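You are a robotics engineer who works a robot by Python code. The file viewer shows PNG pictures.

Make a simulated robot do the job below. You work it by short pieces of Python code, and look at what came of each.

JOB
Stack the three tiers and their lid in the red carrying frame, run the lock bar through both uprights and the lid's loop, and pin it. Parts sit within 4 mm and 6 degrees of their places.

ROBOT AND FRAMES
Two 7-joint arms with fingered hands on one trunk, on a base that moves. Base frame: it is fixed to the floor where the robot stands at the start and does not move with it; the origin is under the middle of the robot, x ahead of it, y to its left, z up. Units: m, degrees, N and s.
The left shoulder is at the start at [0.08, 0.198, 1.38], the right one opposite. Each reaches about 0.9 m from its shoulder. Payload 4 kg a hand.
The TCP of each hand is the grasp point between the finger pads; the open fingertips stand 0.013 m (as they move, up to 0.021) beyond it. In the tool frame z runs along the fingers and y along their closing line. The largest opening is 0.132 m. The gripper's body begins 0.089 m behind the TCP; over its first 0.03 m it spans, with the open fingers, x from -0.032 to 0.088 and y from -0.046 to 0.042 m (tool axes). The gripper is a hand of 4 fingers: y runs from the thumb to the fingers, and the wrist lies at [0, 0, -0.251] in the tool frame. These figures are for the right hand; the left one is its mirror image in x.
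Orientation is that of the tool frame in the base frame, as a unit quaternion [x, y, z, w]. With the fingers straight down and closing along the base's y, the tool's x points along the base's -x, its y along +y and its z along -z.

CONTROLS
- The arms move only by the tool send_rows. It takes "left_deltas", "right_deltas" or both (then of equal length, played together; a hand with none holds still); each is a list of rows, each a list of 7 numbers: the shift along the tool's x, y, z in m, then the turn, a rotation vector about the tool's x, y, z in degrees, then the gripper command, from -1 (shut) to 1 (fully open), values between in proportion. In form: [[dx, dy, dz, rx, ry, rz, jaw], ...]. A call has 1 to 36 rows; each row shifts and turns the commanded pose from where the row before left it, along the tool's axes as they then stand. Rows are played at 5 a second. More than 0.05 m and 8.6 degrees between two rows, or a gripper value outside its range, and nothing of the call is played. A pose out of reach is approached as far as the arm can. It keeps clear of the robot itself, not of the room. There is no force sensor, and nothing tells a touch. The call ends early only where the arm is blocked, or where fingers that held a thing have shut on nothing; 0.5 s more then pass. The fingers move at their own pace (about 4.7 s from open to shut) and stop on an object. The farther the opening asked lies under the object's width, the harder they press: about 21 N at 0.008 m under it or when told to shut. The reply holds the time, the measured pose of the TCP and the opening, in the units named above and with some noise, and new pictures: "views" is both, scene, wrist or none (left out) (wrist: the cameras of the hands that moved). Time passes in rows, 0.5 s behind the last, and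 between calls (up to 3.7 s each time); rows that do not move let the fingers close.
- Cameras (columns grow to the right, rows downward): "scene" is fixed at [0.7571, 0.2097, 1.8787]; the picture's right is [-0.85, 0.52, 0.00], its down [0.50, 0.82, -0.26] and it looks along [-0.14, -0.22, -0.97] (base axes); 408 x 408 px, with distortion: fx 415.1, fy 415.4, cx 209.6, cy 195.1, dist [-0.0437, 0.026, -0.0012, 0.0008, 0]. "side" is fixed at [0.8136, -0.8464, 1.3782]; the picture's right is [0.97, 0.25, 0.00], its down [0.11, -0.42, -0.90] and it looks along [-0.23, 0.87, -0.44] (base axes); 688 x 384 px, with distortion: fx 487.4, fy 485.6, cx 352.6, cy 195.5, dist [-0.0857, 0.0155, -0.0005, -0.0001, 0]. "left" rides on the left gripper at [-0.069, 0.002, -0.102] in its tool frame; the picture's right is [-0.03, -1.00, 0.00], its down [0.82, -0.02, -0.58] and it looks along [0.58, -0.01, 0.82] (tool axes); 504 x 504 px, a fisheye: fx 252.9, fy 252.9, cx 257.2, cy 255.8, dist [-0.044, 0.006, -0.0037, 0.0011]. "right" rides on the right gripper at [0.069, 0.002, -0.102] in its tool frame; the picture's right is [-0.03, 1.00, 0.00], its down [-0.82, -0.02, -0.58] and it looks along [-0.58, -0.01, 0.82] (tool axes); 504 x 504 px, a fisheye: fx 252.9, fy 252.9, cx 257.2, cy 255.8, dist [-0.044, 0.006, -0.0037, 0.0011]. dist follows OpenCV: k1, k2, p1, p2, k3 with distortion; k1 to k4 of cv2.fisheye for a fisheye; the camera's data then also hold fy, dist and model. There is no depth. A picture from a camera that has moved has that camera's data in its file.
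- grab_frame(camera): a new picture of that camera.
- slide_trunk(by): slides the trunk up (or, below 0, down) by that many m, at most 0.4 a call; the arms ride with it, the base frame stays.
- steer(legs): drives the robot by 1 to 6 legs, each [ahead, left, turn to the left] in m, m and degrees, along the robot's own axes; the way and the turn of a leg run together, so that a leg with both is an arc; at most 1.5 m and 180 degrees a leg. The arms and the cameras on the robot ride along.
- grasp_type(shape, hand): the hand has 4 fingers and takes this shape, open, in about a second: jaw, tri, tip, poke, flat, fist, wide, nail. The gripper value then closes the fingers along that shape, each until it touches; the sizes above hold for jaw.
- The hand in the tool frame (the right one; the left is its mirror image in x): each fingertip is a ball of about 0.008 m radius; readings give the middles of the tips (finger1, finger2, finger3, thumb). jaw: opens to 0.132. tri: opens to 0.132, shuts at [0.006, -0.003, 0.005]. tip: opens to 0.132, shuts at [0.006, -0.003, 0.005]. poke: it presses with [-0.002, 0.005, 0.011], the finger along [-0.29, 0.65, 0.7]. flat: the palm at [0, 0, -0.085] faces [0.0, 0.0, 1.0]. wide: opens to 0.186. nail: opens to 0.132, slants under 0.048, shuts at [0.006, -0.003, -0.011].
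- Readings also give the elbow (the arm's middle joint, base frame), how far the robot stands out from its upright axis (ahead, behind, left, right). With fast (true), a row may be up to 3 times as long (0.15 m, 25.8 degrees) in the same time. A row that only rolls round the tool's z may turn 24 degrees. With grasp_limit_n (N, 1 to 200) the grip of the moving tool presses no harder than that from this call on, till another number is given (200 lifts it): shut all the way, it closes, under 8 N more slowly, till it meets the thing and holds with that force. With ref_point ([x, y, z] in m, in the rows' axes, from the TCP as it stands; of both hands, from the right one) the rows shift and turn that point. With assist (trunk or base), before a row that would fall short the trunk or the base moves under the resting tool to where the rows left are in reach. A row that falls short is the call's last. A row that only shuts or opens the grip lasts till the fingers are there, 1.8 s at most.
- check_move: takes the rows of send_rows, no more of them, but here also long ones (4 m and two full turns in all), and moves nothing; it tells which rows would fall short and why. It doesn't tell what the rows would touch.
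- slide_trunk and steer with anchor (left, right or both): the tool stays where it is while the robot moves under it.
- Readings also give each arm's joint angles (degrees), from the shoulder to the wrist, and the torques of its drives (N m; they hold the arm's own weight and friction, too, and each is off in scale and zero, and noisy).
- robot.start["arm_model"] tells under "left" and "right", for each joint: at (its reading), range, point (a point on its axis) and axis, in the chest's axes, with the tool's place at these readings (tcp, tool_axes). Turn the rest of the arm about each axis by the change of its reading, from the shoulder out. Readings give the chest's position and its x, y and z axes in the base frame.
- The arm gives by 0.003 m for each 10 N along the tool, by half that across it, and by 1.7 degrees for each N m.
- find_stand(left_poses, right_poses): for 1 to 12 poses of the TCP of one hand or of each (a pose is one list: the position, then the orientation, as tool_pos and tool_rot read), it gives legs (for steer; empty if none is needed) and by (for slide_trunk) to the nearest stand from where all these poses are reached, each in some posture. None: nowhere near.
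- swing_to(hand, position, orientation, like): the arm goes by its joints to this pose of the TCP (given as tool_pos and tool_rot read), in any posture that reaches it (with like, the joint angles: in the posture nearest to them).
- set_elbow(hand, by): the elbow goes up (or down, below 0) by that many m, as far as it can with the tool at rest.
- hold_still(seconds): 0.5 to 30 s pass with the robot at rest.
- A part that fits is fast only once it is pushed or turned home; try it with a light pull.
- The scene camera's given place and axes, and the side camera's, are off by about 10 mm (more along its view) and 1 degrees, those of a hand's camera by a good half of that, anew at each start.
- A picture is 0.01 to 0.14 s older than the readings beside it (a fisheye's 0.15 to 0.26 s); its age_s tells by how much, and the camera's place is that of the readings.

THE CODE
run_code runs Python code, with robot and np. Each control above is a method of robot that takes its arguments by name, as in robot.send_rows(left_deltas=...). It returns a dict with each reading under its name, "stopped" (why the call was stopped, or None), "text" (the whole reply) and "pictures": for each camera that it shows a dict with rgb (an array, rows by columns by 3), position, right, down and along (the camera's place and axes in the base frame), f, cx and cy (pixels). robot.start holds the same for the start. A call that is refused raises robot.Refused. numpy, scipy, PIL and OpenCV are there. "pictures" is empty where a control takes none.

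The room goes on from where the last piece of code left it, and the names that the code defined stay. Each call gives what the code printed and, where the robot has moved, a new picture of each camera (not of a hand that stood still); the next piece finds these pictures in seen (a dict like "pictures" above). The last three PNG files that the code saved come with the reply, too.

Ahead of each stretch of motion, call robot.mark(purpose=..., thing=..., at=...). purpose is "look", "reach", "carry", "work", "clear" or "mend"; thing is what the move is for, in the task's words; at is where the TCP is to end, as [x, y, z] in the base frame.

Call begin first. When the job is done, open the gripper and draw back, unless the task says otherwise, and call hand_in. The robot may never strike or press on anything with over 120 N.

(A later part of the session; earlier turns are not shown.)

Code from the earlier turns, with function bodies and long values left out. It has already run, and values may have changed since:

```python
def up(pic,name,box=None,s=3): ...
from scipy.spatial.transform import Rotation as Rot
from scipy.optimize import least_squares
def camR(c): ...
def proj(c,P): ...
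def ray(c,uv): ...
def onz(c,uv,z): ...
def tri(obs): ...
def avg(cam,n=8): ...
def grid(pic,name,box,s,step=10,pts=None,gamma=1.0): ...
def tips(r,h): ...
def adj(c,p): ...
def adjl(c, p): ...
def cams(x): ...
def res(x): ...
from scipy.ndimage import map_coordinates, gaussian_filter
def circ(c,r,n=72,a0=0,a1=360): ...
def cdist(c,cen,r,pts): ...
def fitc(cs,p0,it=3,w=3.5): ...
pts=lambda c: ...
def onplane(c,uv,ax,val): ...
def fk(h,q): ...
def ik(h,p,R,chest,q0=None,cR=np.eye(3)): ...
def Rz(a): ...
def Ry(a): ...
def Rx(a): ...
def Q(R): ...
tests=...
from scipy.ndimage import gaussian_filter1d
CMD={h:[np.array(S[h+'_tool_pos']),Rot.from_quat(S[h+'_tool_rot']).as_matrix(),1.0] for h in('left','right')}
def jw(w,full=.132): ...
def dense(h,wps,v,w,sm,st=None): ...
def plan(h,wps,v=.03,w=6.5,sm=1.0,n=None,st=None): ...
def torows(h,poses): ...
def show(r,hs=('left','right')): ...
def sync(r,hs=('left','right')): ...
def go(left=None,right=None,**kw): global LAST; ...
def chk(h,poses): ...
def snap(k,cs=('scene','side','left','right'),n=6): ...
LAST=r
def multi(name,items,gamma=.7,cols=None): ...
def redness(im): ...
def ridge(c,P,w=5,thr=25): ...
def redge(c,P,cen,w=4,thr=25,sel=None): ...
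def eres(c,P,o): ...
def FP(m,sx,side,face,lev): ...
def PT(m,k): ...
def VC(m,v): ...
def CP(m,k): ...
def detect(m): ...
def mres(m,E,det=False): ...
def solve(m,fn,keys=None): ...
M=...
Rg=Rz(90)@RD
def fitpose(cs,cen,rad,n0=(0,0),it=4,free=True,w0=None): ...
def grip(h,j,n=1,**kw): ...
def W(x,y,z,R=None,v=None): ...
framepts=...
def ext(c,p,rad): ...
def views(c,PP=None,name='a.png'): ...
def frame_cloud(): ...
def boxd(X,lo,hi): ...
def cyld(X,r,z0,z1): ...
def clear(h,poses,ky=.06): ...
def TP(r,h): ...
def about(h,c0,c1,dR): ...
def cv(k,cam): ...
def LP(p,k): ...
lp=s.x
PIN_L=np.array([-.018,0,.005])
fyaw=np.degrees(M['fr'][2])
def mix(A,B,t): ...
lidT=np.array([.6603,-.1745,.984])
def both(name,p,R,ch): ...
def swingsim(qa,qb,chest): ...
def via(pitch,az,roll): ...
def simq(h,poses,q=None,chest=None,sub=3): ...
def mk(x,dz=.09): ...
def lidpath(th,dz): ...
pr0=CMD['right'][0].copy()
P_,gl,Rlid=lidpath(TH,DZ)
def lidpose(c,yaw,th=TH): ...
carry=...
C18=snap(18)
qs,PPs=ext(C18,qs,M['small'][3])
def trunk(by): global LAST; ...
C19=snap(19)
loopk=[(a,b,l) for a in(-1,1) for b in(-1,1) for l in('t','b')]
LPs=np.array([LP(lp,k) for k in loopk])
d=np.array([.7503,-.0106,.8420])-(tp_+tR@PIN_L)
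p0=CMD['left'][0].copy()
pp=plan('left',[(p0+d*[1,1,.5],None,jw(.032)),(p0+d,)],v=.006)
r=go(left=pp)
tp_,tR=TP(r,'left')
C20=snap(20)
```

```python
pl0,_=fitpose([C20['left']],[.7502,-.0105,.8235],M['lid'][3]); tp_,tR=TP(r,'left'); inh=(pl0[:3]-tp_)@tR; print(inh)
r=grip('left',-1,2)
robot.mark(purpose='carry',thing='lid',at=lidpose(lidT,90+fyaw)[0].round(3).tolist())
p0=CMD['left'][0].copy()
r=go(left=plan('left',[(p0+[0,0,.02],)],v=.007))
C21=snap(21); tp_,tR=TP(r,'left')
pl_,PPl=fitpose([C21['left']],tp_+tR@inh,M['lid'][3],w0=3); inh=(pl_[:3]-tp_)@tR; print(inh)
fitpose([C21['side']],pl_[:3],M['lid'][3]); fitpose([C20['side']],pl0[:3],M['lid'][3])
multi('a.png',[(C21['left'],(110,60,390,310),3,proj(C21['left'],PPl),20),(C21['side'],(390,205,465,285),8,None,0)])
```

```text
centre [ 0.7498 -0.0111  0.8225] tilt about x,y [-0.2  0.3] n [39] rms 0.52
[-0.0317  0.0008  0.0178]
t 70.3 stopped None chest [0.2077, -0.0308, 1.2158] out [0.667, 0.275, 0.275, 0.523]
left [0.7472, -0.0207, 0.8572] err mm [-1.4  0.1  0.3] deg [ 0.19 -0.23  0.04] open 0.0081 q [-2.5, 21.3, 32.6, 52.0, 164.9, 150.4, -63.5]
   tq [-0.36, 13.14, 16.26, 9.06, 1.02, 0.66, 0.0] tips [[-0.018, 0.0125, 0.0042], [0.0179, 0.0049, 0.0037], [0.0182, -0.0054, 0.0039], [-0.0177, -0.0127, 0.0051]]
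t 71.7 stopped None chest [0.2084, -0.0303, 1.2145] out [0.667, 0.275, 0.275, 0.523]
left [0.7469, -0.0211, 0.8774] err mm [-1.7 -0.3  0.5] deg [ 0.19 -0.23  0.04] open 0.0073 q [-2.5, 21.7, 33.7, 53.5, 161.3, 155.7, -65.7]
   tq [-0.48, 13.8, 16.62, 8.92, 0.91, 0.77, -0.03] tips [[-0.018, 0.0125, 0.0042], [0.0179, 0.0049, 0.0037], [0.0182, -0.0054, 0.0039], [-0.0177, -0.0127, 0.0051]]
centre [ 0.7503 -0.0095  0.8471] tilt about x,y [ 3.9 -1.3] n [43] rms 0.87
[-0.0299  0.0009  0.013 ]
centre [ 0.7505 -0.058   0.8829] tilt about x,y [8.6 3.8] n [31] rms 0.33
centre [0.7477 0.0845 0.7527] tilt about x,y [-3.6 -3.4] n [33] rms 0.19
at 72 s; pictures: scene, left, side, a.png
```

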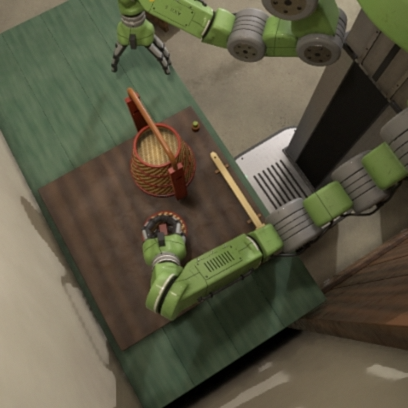

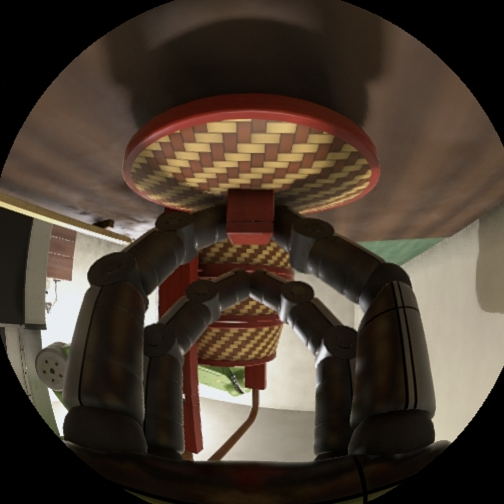

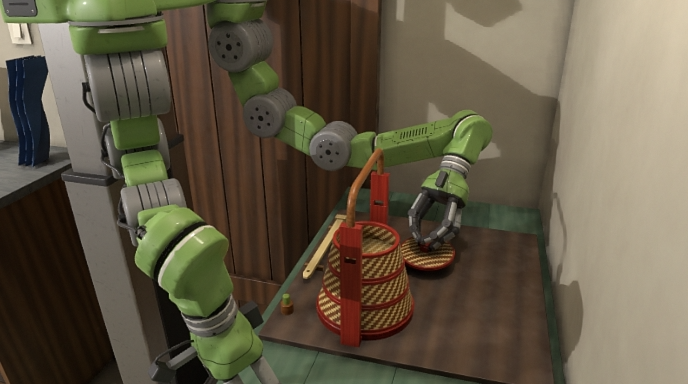

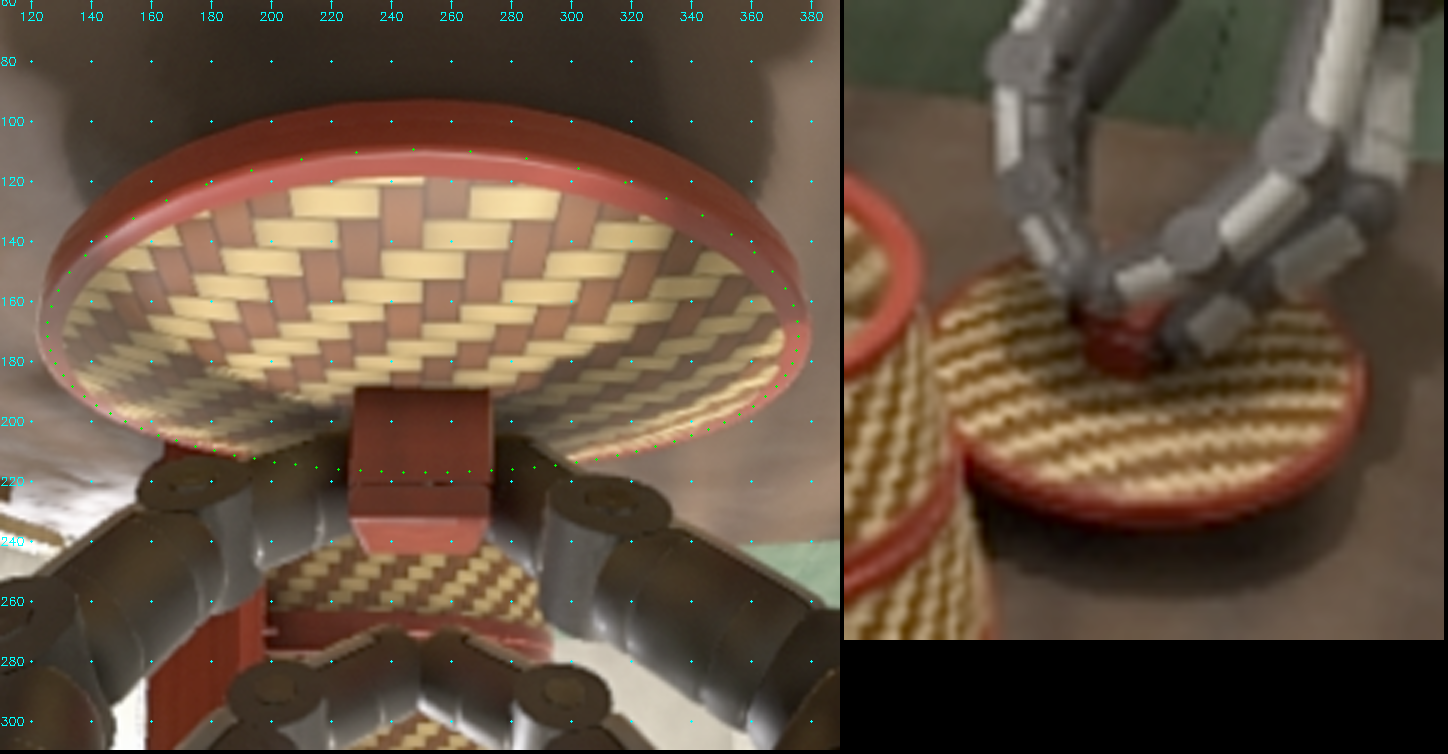

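```python
PIN_R=np.array([-.018,0,.005])
def pinpose(c,th,yaw=0): R=Rz(yaw)@Rx(th)@Rg; return (np.array(c)-R@PIN_R,R)
for cz in(1.38,1.41):
    chx=np.array([.2075,-.031,cz])
    for th in(18,24):
        for nm,c_,yw in(('pick',[.5276,-.222,.84],0),('pick',[.5276,-.222,.84],-20),('ins',[.659,-.288,.993],0),('ins+',[.659,-.288,1.02],0),('via',[.55,-.30,1.0],0)):
            a,e=ik('right',*pinpose(c_,th,yw),chx,LAST['right_joint angles']); print(cz,th,nm,yw,a.round(0),round(e,1))
    for k in('bar','bar1','bar2'): a,e=ik('left',*tests[k],chx,[-25,0,30,70,130,120,-20]); print(k,a.round(0),round(e,1))
    for w in carry: a,e=ik('left',w[0],w[1],chx,[-25,0,30,70,130,120,-20]); print('carry',a.round(0),round(e,1))
```

```text
1.38 18 pick 0 [ 20. -50.  67.  72. 158. 116. -59.] 0.0
1.38 18 pick -20 [ 22. -52.  57.  85. 162. 111. -38.] 0.0
1.38 18 ins 0 [ 23. -21.  82.  48. 135. 151. -79.] 0.0
1.38 18 ins+ 0 [ 23. -22.  88.  44. 132. 156. -82.] 0.0
1.38 18 via 0 [ 33. -50.  93.  66. 125. 162. -98.] 0.2
1.38 24 pick 0 [ 25. -48.  67.  67. 161. 120. -65.] 0.0
1.38 24 pick -20 [ 28. -36.  30. 102. 162. 122. -47.] 0.0
1.38 24 ins 0 [ 26. -19.  80.  45. 139. 153. -82.] 0.0
1.38 24 ins+ 0 [ 26. -20.  86.  41. 135. 158. -86.] 0.0
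1.38 24 via 0 [  36.  -49.   93.   62.  130.  162. -100.] 5.5
bar [-21. -30.  32.  97. 137. 123. -21.] 0.0
bar1 [ -3. -26.  76.  63. 119. 149. -59.] 0.0
bar2 [-28. -10.  64.  60. 117. 151. -35.] 0.0
carry [ -6.  -6.  56.  71. 144. 153. -45.] 0.0
carry [-15. -24.  51. 104. 135. 150.  -8.] 0.0
carry [-38. -22.  40. 117. 119. 148.  32.] 0.0
carry [-59. -10.  31. 111. 104. 139.  72.] 0.0
carry [-67.  -2.  24.  99.  98. 120. 101.] 0.0
1.41 18 pick 0 [ 20. -48.  64.  67. 161. 110. -57.] 0.0
1.41 18 pick -20 [ 22. -40.  37.  93. 162. 111. -38.] 0.0
1.41 18 ins 0 [ 23. -20.  76.  50. 140. 145. -75.] 0.0
1.41 18 ins+ 0 [ 23. -21.  81.  48. 136. 151. -79.] 0.0
1.41 18 via 0 [ 33. -50.  90.  64. 135. 150. -89.] 0.0
1.41 24 pick 0 [ 25. -40.  54.  72. 162. 118. -65.] 0.0
1.41 24 pick -20 [ 28. -13. -12. 120. 162. 121. -47.] 2.1
1.41 24 ins 0 [ 26. -18.  74.  47. 144. 147. -78.] 0.0
1.41 24 ins+ 0 [ 26. -19.  79.  45. 140. 153. -82.] 0.0
1.41 24 via 0 [ 36. -47.  91.  57. 137. 153. -94.] 0.0
bar [-21. -28.  28.  94. 141. 116. -17.] 0.0
bar1 [ -3. -23.  65.  69. 121. 146. -56.] 0.0
bar2 [-28.  -7.  54.  66. 121. 147. -32.] 0.0
carry [ -6.  -4.  47.  75. 148. 148. -41.] 0.0
carry [-15. -22.  42. 107. 140. 142.  -3.] 0.0
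carry [-38. -22.  34. 118. 127. 138.  40.] 0.0
carry [-59. -12.  28. 110. 111. 130.  80.] 0.0
carry [-67.  -3.  22.  97. 102. 114. 107.] 0.0
at 72 s; pictures: none, as the robot has not moved
```

```python
r=trunk(.172)
dip=34
carry=[(*lidpose([.70,.025,1.03],0,dip+4),-1),lidpose([.61,.02,1.028],30,dip),lidpose([.56,-.04,1.024],55,dip+2),lidpose([.56,-.125,1.018],78,dip+11),lidpose([.60,-.175,1.008],90+fyaw,49)]
pc=plan('left',carry,v=.025); clear('left',pc)
t_=robot.check_move(left_deltas=torows('left',pc))['text']; print(t_); assert 'every row' in t_
r=go(left=pc)
C22=snap(22); tp_,tR=TP(r,'left')
pl_,PPl=fitpose([C22['left']],tp_+tR@inh,M['lid'][3],w0=3); print((pl_[:3]-tp_)@tR)
q,PPl=ext(C22,pl_,M['lid'][3])
multi('a.png',[(C22['left'],(110,20,390,400),3,proj(C22['left'],np.vstack([PPl,PPs,framepts()])),20),(C22['side'],(270,170,410,290),5,proj(C22['side'],PPl),0)])
```

```text
t 74.5 stopped None chest [0.2078, -0.0314, 1.3839] out [0.667, 0.275, 0.275, 0.523]
left [0.7466, -0.0213, 1.0495] err mm [-2.  -0.5  0.6] deg [ 0.19 -0.23  0.04] open 0.0073 q [-2.5, 21.6, 34.2, 53.3, 161.0, 156.1, -65.9]
   tq [-0.32, 12.75, 16.6, 9.11, 0.91, 0.77, -0.01] tips [[-0.018, 0.0125, 0.0042], [0.0179, 0.0049, 0.0037], [0.0182, -0.0054, 0.0039], [-0.0177, -0.0127, 0.0051]]
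right [0.5658, -0.45, 1.0307] err mm [-1.3  1.  -1.2] deg [-0.05 -0.15 -0.02] open 0.1318 q [47.0, -33.8, 92.8, 54.6, 127.0, 155.0, -72.5]
   tq [-0.09, 5.54, 14.59, 4.18, 0.06, 0.21, -0.12] tips [[0.0175, 0.0751, 0.0051], [-0.0177, 0.0737, 0.0054], [-0.0178, -0.0741, 0.0052], [0.0177, -0.0742, 0.0049]]
clear mm {'fingers': (48.0, 20), 'tips': (38.0, 14), 'palm': (89.0, 20), 'box': (85.0, 20), 'cam': (115.0, 20), 'neck': (121.0, 20), 'wrist': (175.0, 20), 'arm2d': (179.0, 10)}
every row is in reach
left fingertips at the last pose, as now bent (base frame): [[0.597, -0.188, 1.009], [0.62, -0.181, 1.036], [0.621, -0.171, 1.036], [0.598, -0.162, 1.008]]
t 79.1 stopped None chest [0.206, -0.0316, 1.3847] out [0.444, 0.275, 0.284, 0.524]
left [0.6068, -0.1741, 1.0267] err mm [-1.2  1.   1.8] deg [ 0.27 -0.18 -0.13] open 0.0037 q [-69.0, -2.4, 20.8, 101.6, 96.3, 116.2, 104.8]
   tq [-0.24, 7.13, 13.08, 9.48, -0.85, -0.8, -0.01] tips [[-0.018, 0.0052, 0.0021], [0.018, 0.0053, 0.0055], [0.0183, -0.0052, 0.0053], [-0.0174, -0.0072, 0.0028]]
centre [ 0.531  -0.1289  1.0315] tilt about x,y [-0.  0.] n [1] rms 0.0
[-0.0465 -0.0441 -0.0609]
centre [ 0.5253 -0.1309  1.0423] tilt about x,y [ 0. -0.] n [2, 0, 0] rms 0.0
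centre [ 0.5132 -0.1387  1.0414] tilt about x,y [-0. -0.] n [2, 1] rms 0.0
centre [ 0.5252 -0.1307  1.0422] tilt about x,y [0. 0.] n [0, 1] rms 0.0
at 79 s; pictures: scene, right, left, side, a.png
```

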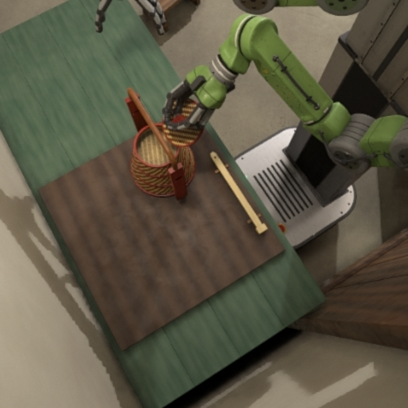

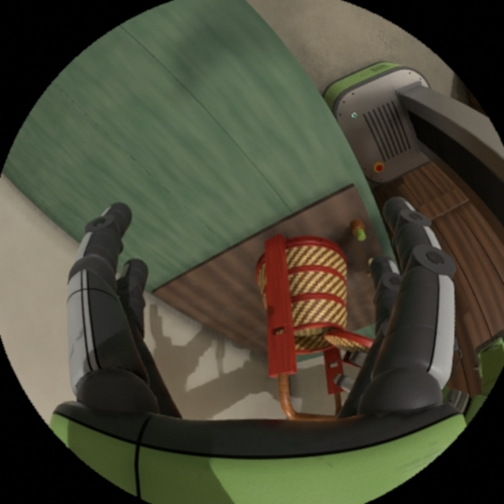

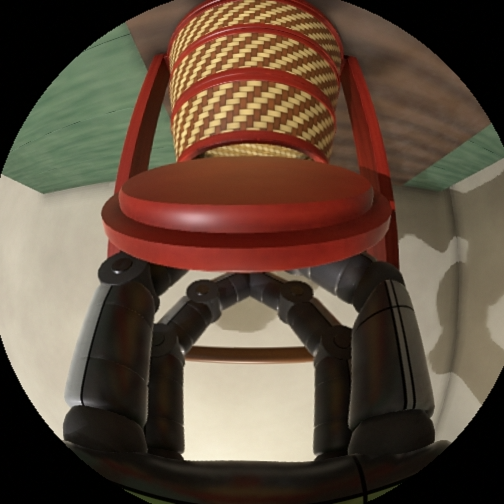

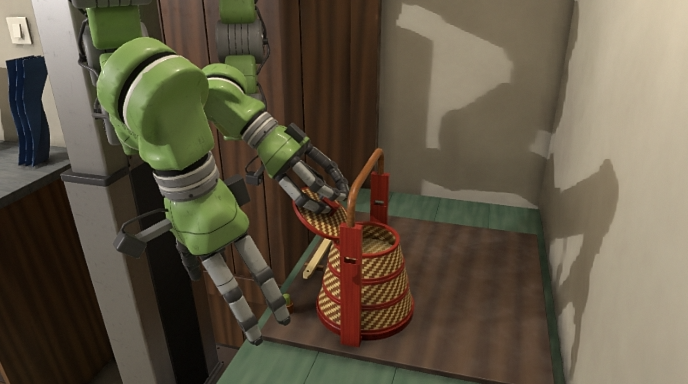

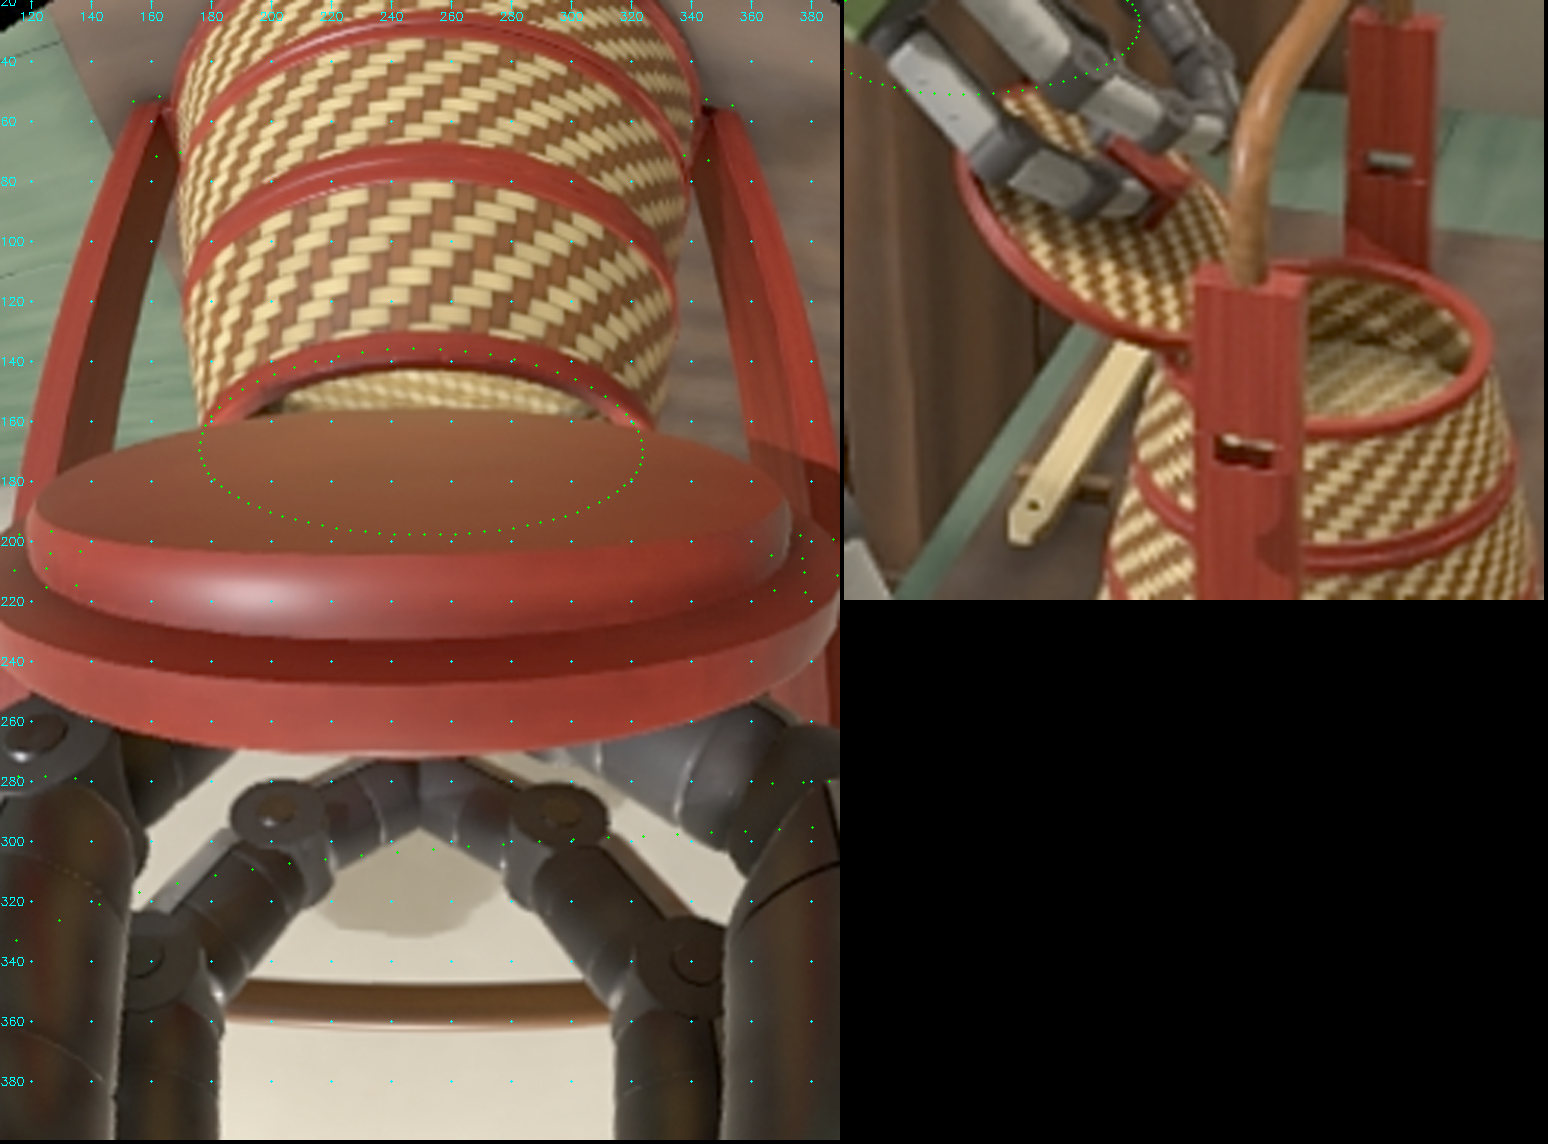

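```python
pin_=tp_+tR@PIN_L; print(pin_)
for t0_ in(30,38):
    q,PPl=fitpose([C22['side'],C22['right'],C22['scene']],pin_+Ry(t0_)@[0,0,-.015],M['lid'][3],n0=(0,t0_))
print('small'); qs2,PPs2=ext(C22,qs,M['small'][3])
A=np.vstack([PPl,PPs2])
multi('a.png',[(C22['side'],(280,175,410,275),6,proj(C22['side'],A),0),(C22['right'],(285,305,385,405),6,proj(C22['right'],A),0)])
multi('b.png',[(C22['scene'],(125,75,225,200),6,proj(C22['scene'],A),0),(C22['right'],(305,315,375,385),10,None,0)])
grid(C22['left'],'c.png',(90,130,410,300),4,gamma=.6);
```

```text
[ 0.5988 -0.1739  1.0098]
centre [ 0.5769 -0.1716  0.9966] tilt about x,y [-5.7 38.8] n [31, 9, 6] rms 0.72
centre [ 0.587  -0.1746  1.001 ] tilt about x,y [ 3.3 32.6] n [24, 16, 11] rms 0.33
small
centre [ 0.6602 -0.1748  0.96  ] tilt about x,y [-0.1 -0.1] n [31, 24, 45] rms 0.21
centre [ 0.6602 -0.1748  0.9601] tilt about x,y [-0. -0.] n [31, 45] rms 0.2
centre [ 0.6604 -0.1748  0.96  ] tilt about x,y [-0.  0.] n [23, 45] rms 0.22
at 79 s; pictures: a.png, b.png, c.png
```

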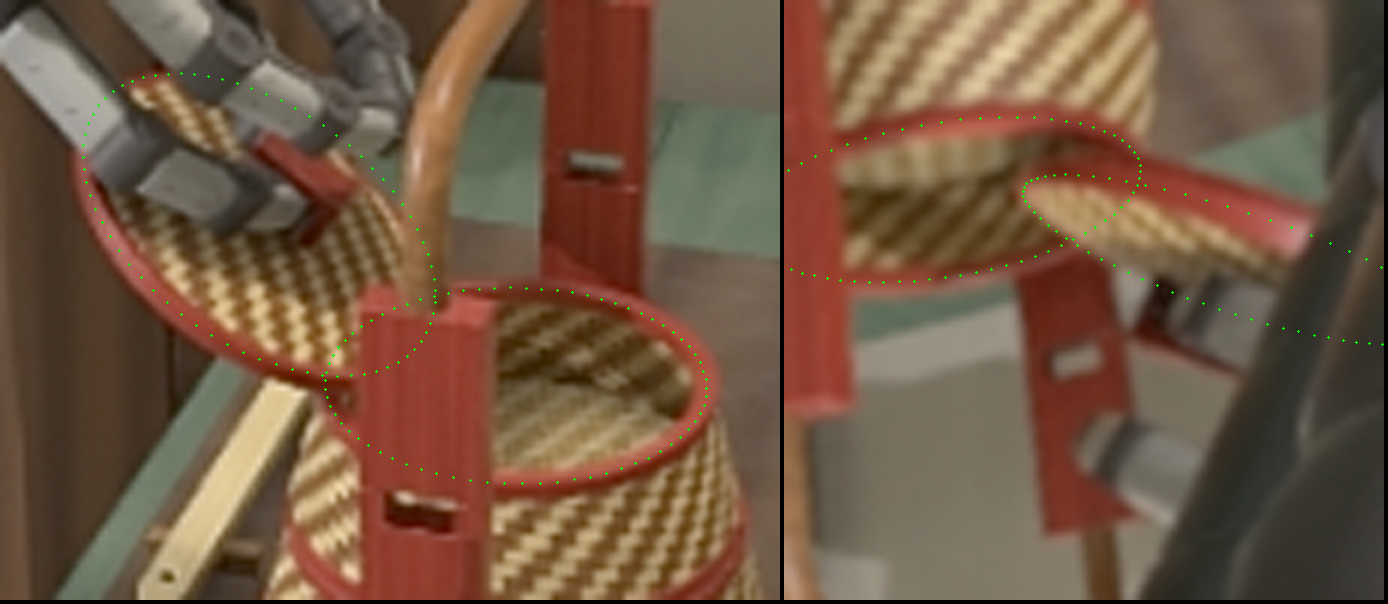

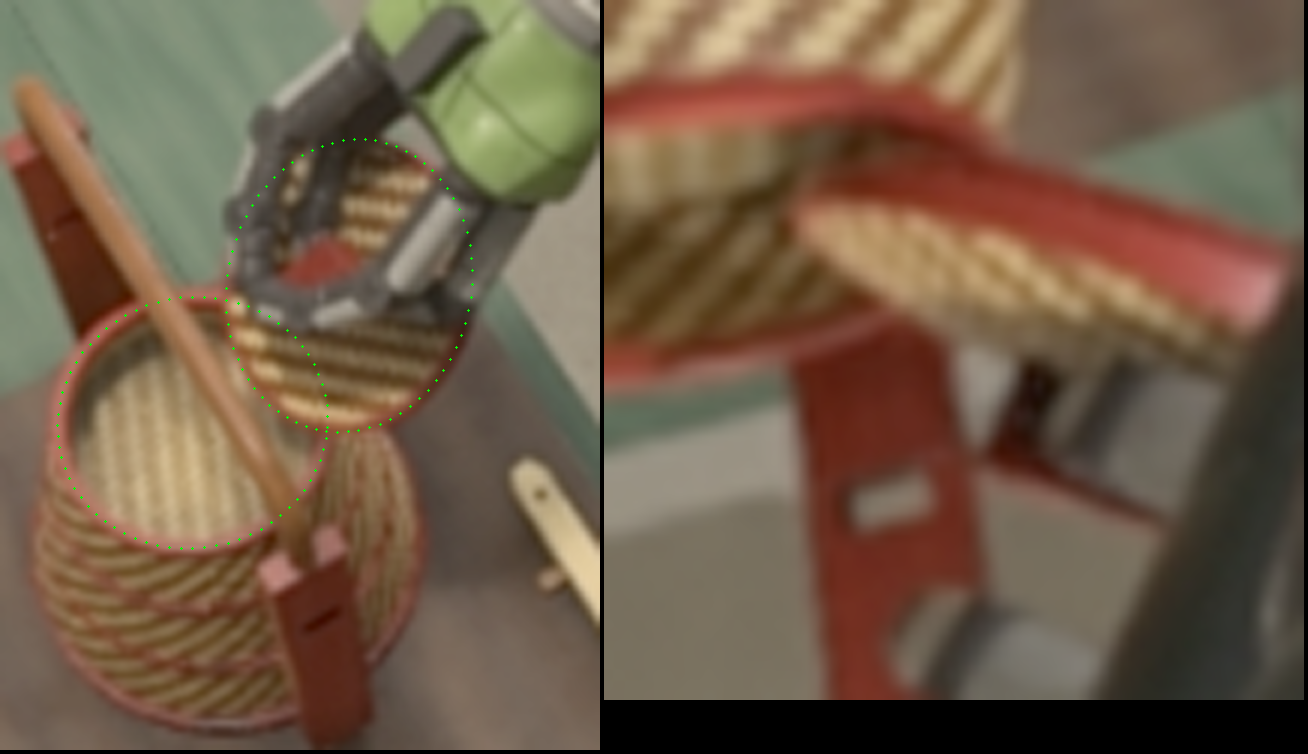

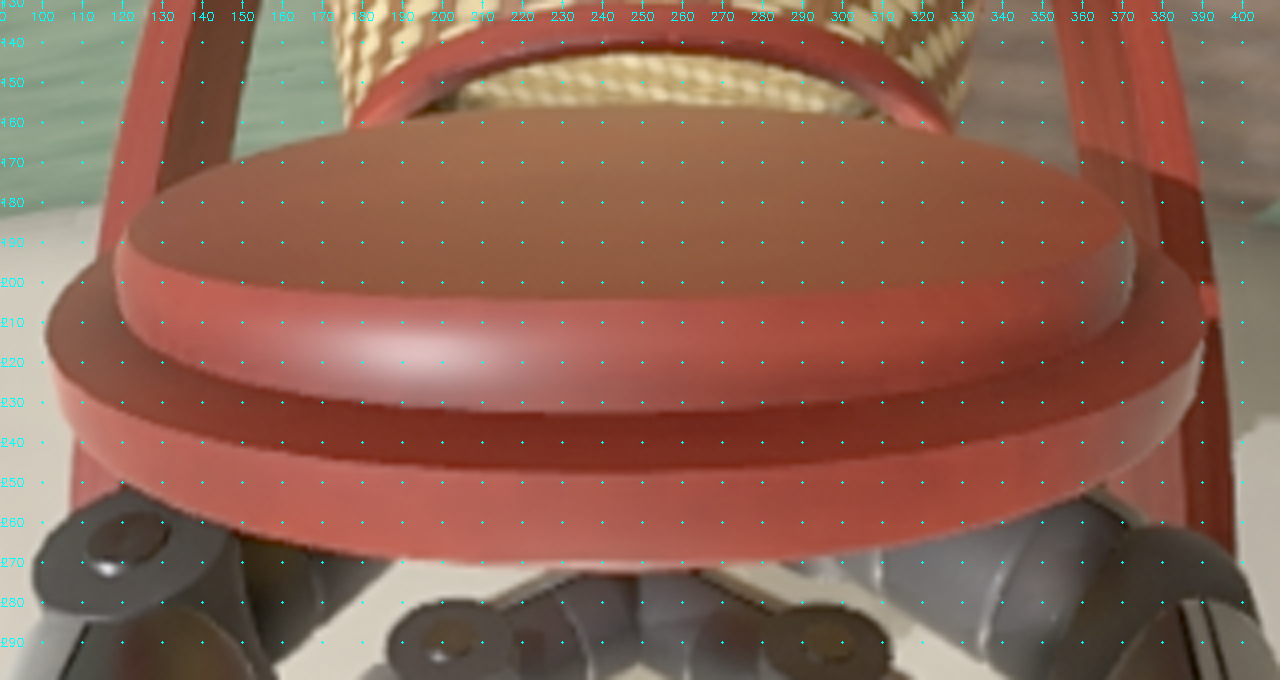

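```python
LE={'pb':[(121,188),(130,178),(150,169),(175,162),(200,158),(230,155.8),(260,155.7),(300,158.7),(330,164),(355,173),(371,186),(360,194.5),(330,200),(290,203),(250,204.3),(210,204),(170,201.8),(140,197.3)],
'pt':[(130,212),(150,221),(180,228),(210,231.5),(240,232.5),(280,231),(310,227.5),(340,221),(360,213)],
'fb':[(101,213),(107,200),(110,226),(130,234.5),(160,241.5),(200,246),(240,247.3),(280,246),(320,242),(350,236),(375,226.5),(390,211),(384,199)],
'ft':[(110,244),(130,255.5),(160,264.5),(200,270),(240,271.7),(280,270.3),(320,264.5),(350,255.5),(375,243)]}
def pdist(c,P,pts):
    uv=proj(c,P); t=np.roll(uv,-1,0)-np.roll(uv,1,0); t/=np.linalg.norm(t,axis=1)[:,None]; pts=np.array(pts,float)
    i=np.argmin(((pts[:,None]-uv[None])**2).sum(2),1); d=pts-uv[i]; return d[:,0]*t[i,1]-d[:,1]*t[i,0]
def lidc(p,k,n=720):
    r1,r2,r3,h1,h2=p[5:]; r_,z={'pb':(r1,0),'pt':(r2,h1),'fb':(r3,h1),'ft':(r3,h2)}[k]
    return p[:3]+circ([0,0,z-h2],r_,n)@Rot.from_rotvec([p[3],p[4],0]).as_matrix().T
# outer radius from the picture taken over the lid on the board
c19=cv(19,'left'); print('outer r',np.hypot(*(onz(c19,[(141,135),(370.5,135)],.8235)[:,:2]-[.7502,-.0105]).T))
s=least_squares(lambda p:np.concatenate([pdist(C22['left'],lidc(p,k),v) for k,v in LE.items()]+[[(p[7]-.057)/.0002]]),[.587,-.1746,1.001,0,.56,.046,.049,.057,.007,.011],x_scale=.001)
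lidp=s.x; print(lidp,np.degrees(lidp[3:5]),s.fun.std())
inh=(lidp[:3]-tp_)@tR; nh=Rot.from_rotvec([lidp[3],lidp[4],0]).as_matrix()[:,2]@tR; print(inh,nh)
def level(n): 
    ax=np.cross(n,[0,0,1]); return Rot.from_rotvec(ax/np.linalg.norm(ax)*np.arcsin(np.linalg.norm(ax))).as_matrix()
dR=level(tR@nh); Rlev=dR@CMD['left'][1]; print(Rlev, 'closing line yaw',np.degrees(np.arctan2(Rlev[0,1],-Rlev[1,1])))
print('lowest',min(lidc(lidp,k)[:,2].min() for k in LE))
```

```text
outer r [0.0575 0.0577]
[ 0.5898 -0.1746  1.0015  0.0084  0.6066  0.0487  0.0489  0.057   0.0063  0.0121] [ 0.4805 34.7574] 0.7545448707921744
[-0.0302  0.0009  0.0036] [ 0.9944 -0.0049 -0.1056]
[[ 0.1087 -0.0133  0.994 ]
 [-0.0011 -0.9999 -0.0133]
 [ 0.9941  0.0003 -0.1087]] closing line yaw -0.763163962289591
lowest 0.963810618454882
at 79 s; pictures: none, as the robot has not moved
```

```python
c0=np.array([.5888,-.1742,1.0013])
dR=Rx(-.5)@Ry(-34)
w=[(*about('left',c0,[.605,-.1744,1.006],Ry(-13)),-1),about('left',c0,[.635,-.1746,1.001],Rx(-.3)@Ry(-27)),about('left',c0,[.6602,-.1748,.993],dR),(*about('left',c0,[.6602,-.1748,.985],dR),-1,.006)]
pc=plan('left',w,v=.012,w=4); clear('left',pc)
t_=robot.check_move(left_deltas=torows('left',pc))['text']; print(t_); assert 'every row' in t_
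robot.mark(purpose='carry',thing='lid',at=(pc[-1][0]-[0,0,.017]).round(3).tolist())
r=go(left=pc)
C23=snap(23); tp_,tR=TP(r,'left')
print('by hand',tp_+tR@inh,tR@nh)
q,PPl=ext(C23,tp_+tR@inh,M['lid'][3])
allLE=np.vstack([np.array(v) for v in LE.values()])
grid(C23['left'],'a.png',(60,60,440,400),3,step=20,gamma=.6,pts=np.vstack([allLE,proj(C23['left'],np.vstack([PPs2,framepts()]))]));
multi('b.png',[(C23['side'],(300,185,420,285),5,proj(C23['side'],PPl),0),(C23['right'],(265,295,365,395),4,proj(C23['right'],PPl),0),(C23['scene'],(115,105,195,185),6,proj(C23['scene'],PPl),0)])
```

```text
clear mm {'fingers': (27.0, 8), 'tips': (24.0, 7), 'palm': (74.0, 10), 'box': (74.0, 11), 'cam': (94.0, 9), 'neck': (107.0, 10), 'wrist': (164.0, 10), 'arm2d': (198.0, 0)}
every row is in reach
left fingertips at the last pose, as now bent (base frame): [[0.661, -0.181, 0.998], [0.668, -0.181, 1.033], [0.668, -0.171, 1.033], [0.662, -0.169, 0.997]]
t 81.9 stopped None chest [0.206, -0.0316, 1.3847] out [0.475, 0.275, 0.283, 0.524]
left [0.6599, -0.1754, 1.0159] err mm [-3.1  0.   0.6] deg [ 0.06 -0.35  0.3 ] open 0.0003 q [-69.9, 0.2, 6.0, 89.0, 75.1, 83.1, 148.2]
   tq [-0.62, 7.67, 11.91, 9.82, -1.43, -0.46, 0.01] tips [[-0.018, 0.0052, 0.0021], [0.018, 0.0053, 0.0055], [0.0183, -0.0052, 0.0053], [-0.0179, -0.0069, 0.004]]
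by hand [ 0.6599 -0.1763  0.9855] [0.0103 0.0051 0.9999]
centre [ 0.6591 -0.1761  0.9855] tilt about x,y [3.2 0.4] n [26, 22, 23] rms 0.6
centre [ 0.6593 -0.1756  0.983 ] tilt about x,y [-0.  0.] n [27, 28] rms 0.39
centre [ 0.6602 -0.1755  0.9829] tilt about x,y [0. 0.] n [16, 30] rms 0.49
at 82 s; pictures: scene, left, side, a.png, b.png
```

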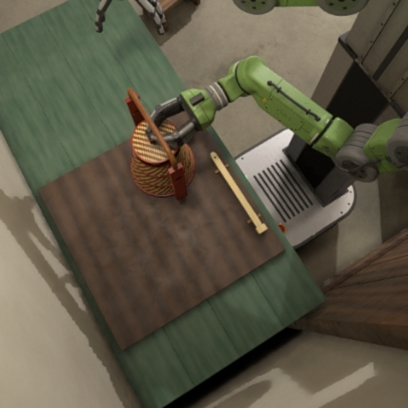

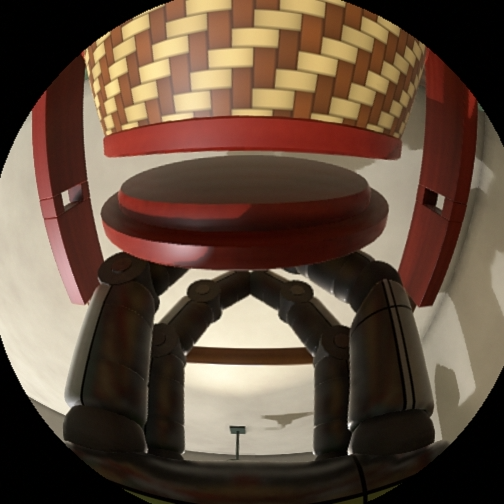

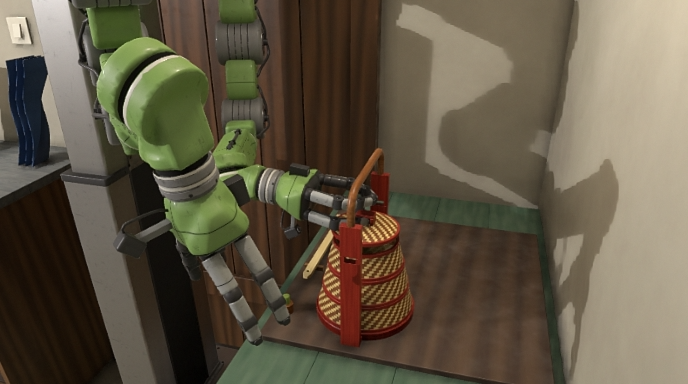

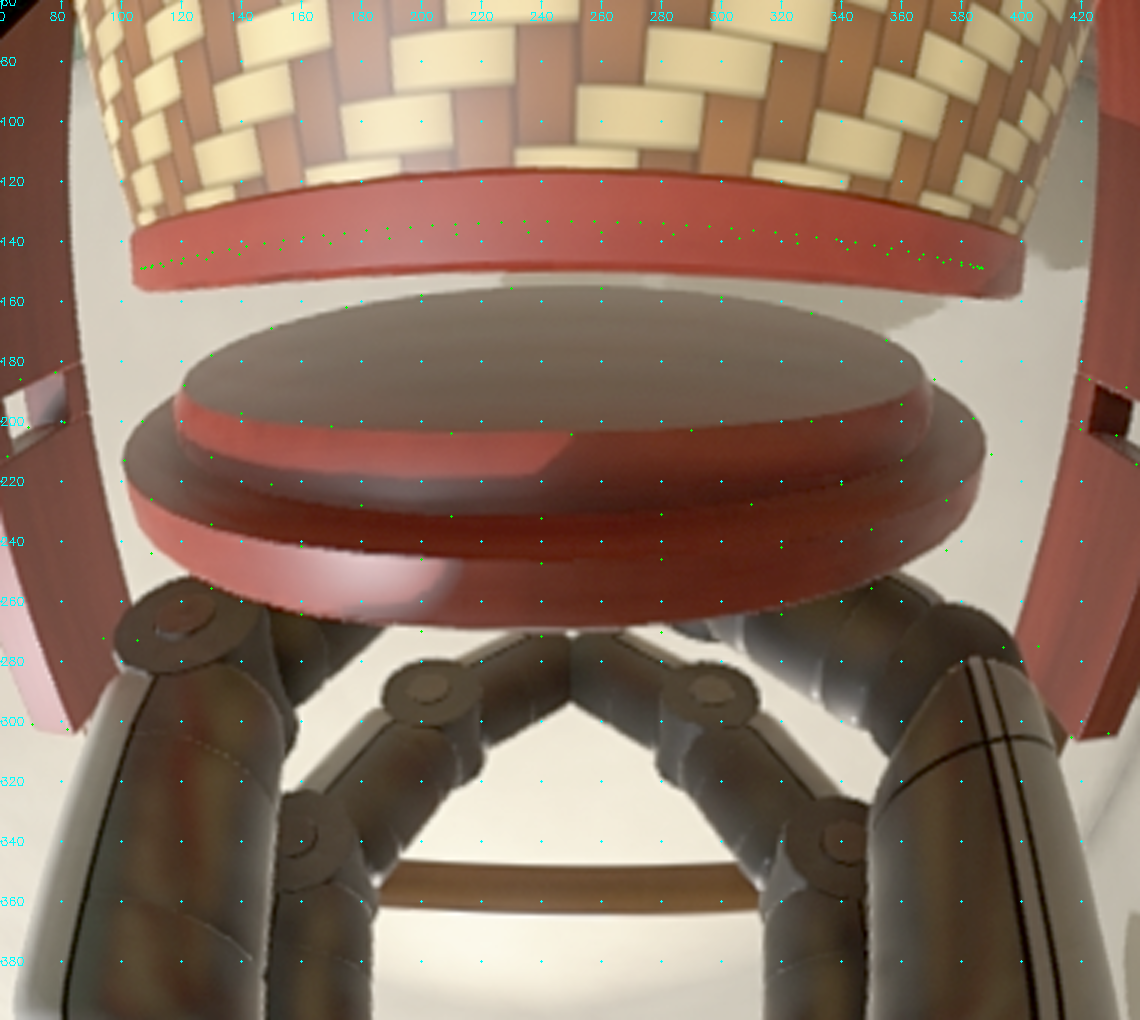

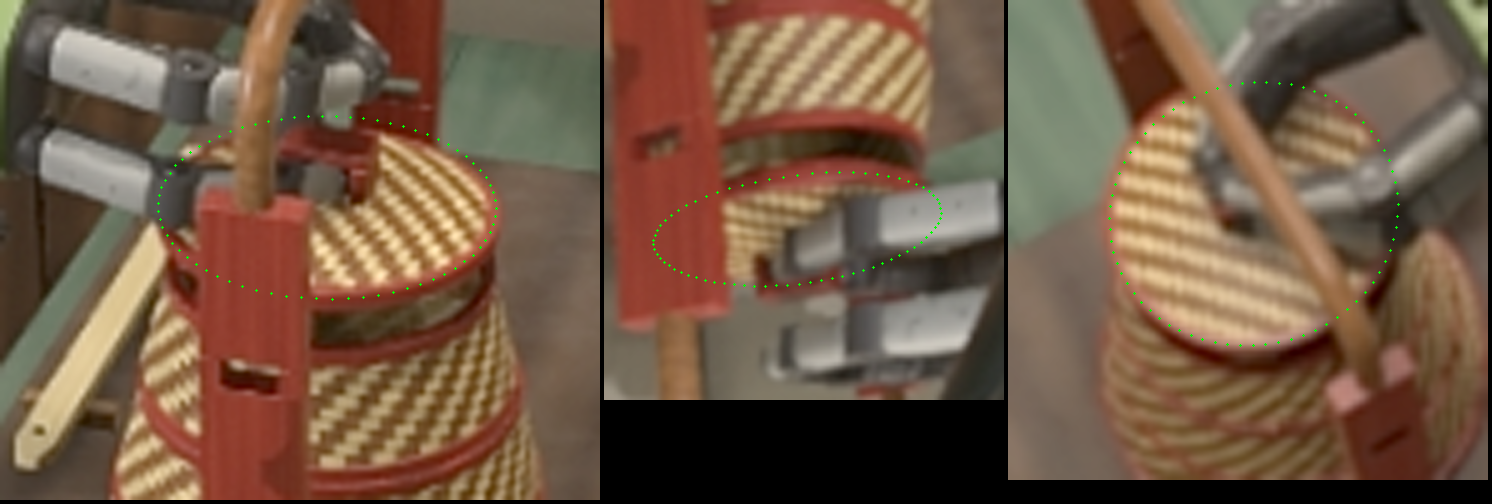

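```python
def gedge(c,P,w=4,thr=6,sel=None,closed=True,chan=None,sign=0):
    im=c['rgb'].astype(float) if chan is None else chan[...,None]
    uv=proj(c,P); t=(np.roll(uv,-1,0)-np.roll(uv,1,0)) if closed else np.gradient(uv,axis=0); t/=np.linalg.norm(t,axis=1)[:,None]
    nr=np.stack([t[:,1],-t[:,0]],1); s=np.arange(-w,w+.01,.25); out=[]
    for i,(p,q) in enumerate(zip(uv,nr)):
        if sel is not None and not sel[i]: continue
        L=p+s[:,None]*q; v=np.stack([map_coordinates(im[...,k],[L[:,1],L[:,0]],order=1) for k in range(im.shape[2])],1)
        g=gaussian_filter1d(v,2.5,axis=0,order=1,mode='nearest')*4
        g=np.linalg.norm(g,axis=1) if not sign else sign*g[:,0]
        k=g.argmax()
        if g[k]>thr and 0<k<len(s)-1:
            dd=.5*(g[k-1]-g[k+1])/(g[k-1]-2*g[k]+g[k+1]); out.append((i,*(p+q*(s[k]+dd*.25)),*q))
    return np.array(out).reshape(-1,5)
def near(c,P,lim=0):
    cen=P.mean(0); a=(P-cen)[:,:2]; b=(c['position']-P)[:,:2]; return (a*b).sum(1)/np.linalg.norm(a,axis=1)/np.linalg.norm(b,axis=1)>lim
def fitlidL(c,cen,n0=(0,0)):
    p=np.r_[cen,n0]
    for w_ in(5,4,3):
        O={k:gedge(c,lidc(np.r_[p,lidp[5:]],k,90),w_,sel=None if k=='pb' else near(c,lidc(np.r_[p,lidp[5:]],k,90),-.3 if k=='fb' else 0)) for k in('pb','fb','ft')}
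        s=least_squares(lambda p:np.concatenate([eres(c,lidc(np.r_[p,lidp[5:]],k,90),o) for k,o in O.items()]),p,loss='soft_l1',f_scale=.5,x_scale=.001); p=s.x
    print('lid',p[:3],np.degrees(p[3:]).round(1),s.fun.std().round(2),len(s.fun)); return p
def fitrimL(c):
    p=np.array([.6602,-.173,.9563,.9628])
    for w_ in(7,5,3):
        O=[gedge(c,circ([p[0],p[1],p[2+k]],.0565,120),w_,sel=near(c,circ([p[0],p[1],p[2+k]],.0565,120),.05)) for k in(0,1)]
        def f(p):
            m=proj(c,circ([p[0],p[1],(p[2]+p[3])/2],.0565,720))[:,0]
            return np.concatenate([eres(c,circ([p[0],p[1],p[2+k]],.0565,120),O[k]) for k in(0,1)]+[[(m.min()-UL[0])*5,(m.max()-UL[1])*5]])
        Rm=redness(c['rgb']); vv=int(round(proj(c,[p[0]-.025,p[1]-.05,(p[2]+p[3])/2])[0,1]))
        row=Rm[vv]; UL=[95+np.argmax(np.diff(row[95:112]))+.5,392+np.argmin(np.diff(Rm[vv+2][392:410]))+.5]
        s=least_squares(f,p,loss='soft_l1',f_scale=.5,x_scale=.001); p=s.x
    print('rim',p,UL,s.fun.std().round(2)); return p
pL=fitlidL(C23['left'],tp_+tR@inh); pR=fitrimL(C23['left'])
def fitweave(cs,cen,rad=None):
    p=np.r_[cen,rad or .0535]
    for w_ in(2.5,2,1.5):
        O=[]
        for c in cs:
            P=circ(p[:3],p[3],90); Rm=redness(c['rgb']); uv=proj(c,P); t=uv[1]-uv[-1]; sg=np.sign((uv[0]-proj(c,p[:3])[0])@[t[1],-t[0]])
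            O.append(gedge(c,P,w_,thr=15,chan=Rm,sign=sg))
        s=least_squares(lambda p:np.concatenate([eres(c,circ(p[:3],p[3],90),o) for c,o in zip(cs,O)]),p,loss='soft_l1',f_scale=.3,x_scale=.001); p=s.x
    print('weave',p,[len(o) for o in O],s.fun.std().round(2)); return p
fitweave([cv(0,'scene'),cv(0,'side')],[.7503,-.0105,.824]); fitweave([C23['scene'],C23['side']],[.6595,-.177,.985]);
```

```text
lid [ 0.6597 -0.1757  0.986 ] [-0.6  0.8] 0.54 146
rim [ 0.6606 -0.1724  0.9557  0.9623] [np.float64(103.5), np.float64(401.5)] 0.65
weave [ 0.7505 -0.0109  0.8248  0.0517] [4, 51] 0.19
weave [ 0.659  -0.1769  0.9849  0.0525] [21, 37] 0.24
at 82 s; pictures: none, as the robot has not moved
```

```python
p0=CMD['left'][0].copy()
r=go(left=plan('left',[(p0+[.001,.0028,-.0075],)],v=.004))
C24=snap(24)
pL=fitlidL(C24['left'],pL[:3]+np.array(r['left_tool_pos'])-tp_,pL[3:]); tp_,tR=TP(r,'left')
fitweave([C24['scene'],C24['side']],[.66,-.1745,.9775]);
grid(C24['left'],'a.png',(60,90,440,310),4,step=10,gamma=.6,pts=proj(C24['left'],np.vstack([circ([*pL[:2],pR[2]],.0565),circ([*pL[:2],pR[3]],.0565)])));
```

```text
t 83.2 stopped None chest [0.206, -0.0316, 1.3847] out [0.476, 0.275, 0.283, 0.524]
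left [0.6617, -0.1735, 1.0076] err mm [-2.3 -0.9 -0.2] deg [ 0.06 -0.35  0.3 ] open 0.0003 q [-69.6, 0.3, 5.4, 88.1, 74.9, 82.5, 149.8]
   tq [-0.21, 7.33, 11.65, 9.71, -1.4, -0.53, 0.04] tips [[-0.018, 0.0052, 0.0021], [0.018, 0.0053, 0.0055], [0.0183, -0.0052, 0.0053], [-0.0179, -0.0069, 0.004]]
lid [ 0.6622 -0.175   0.9783] [-0.6  1.2] 1.2 126
weave [ 0.6597 -0.1748  0.977   0.0525] [23, 37] 0.24
at 83 s; pictures: scene, left, side, a.png
```

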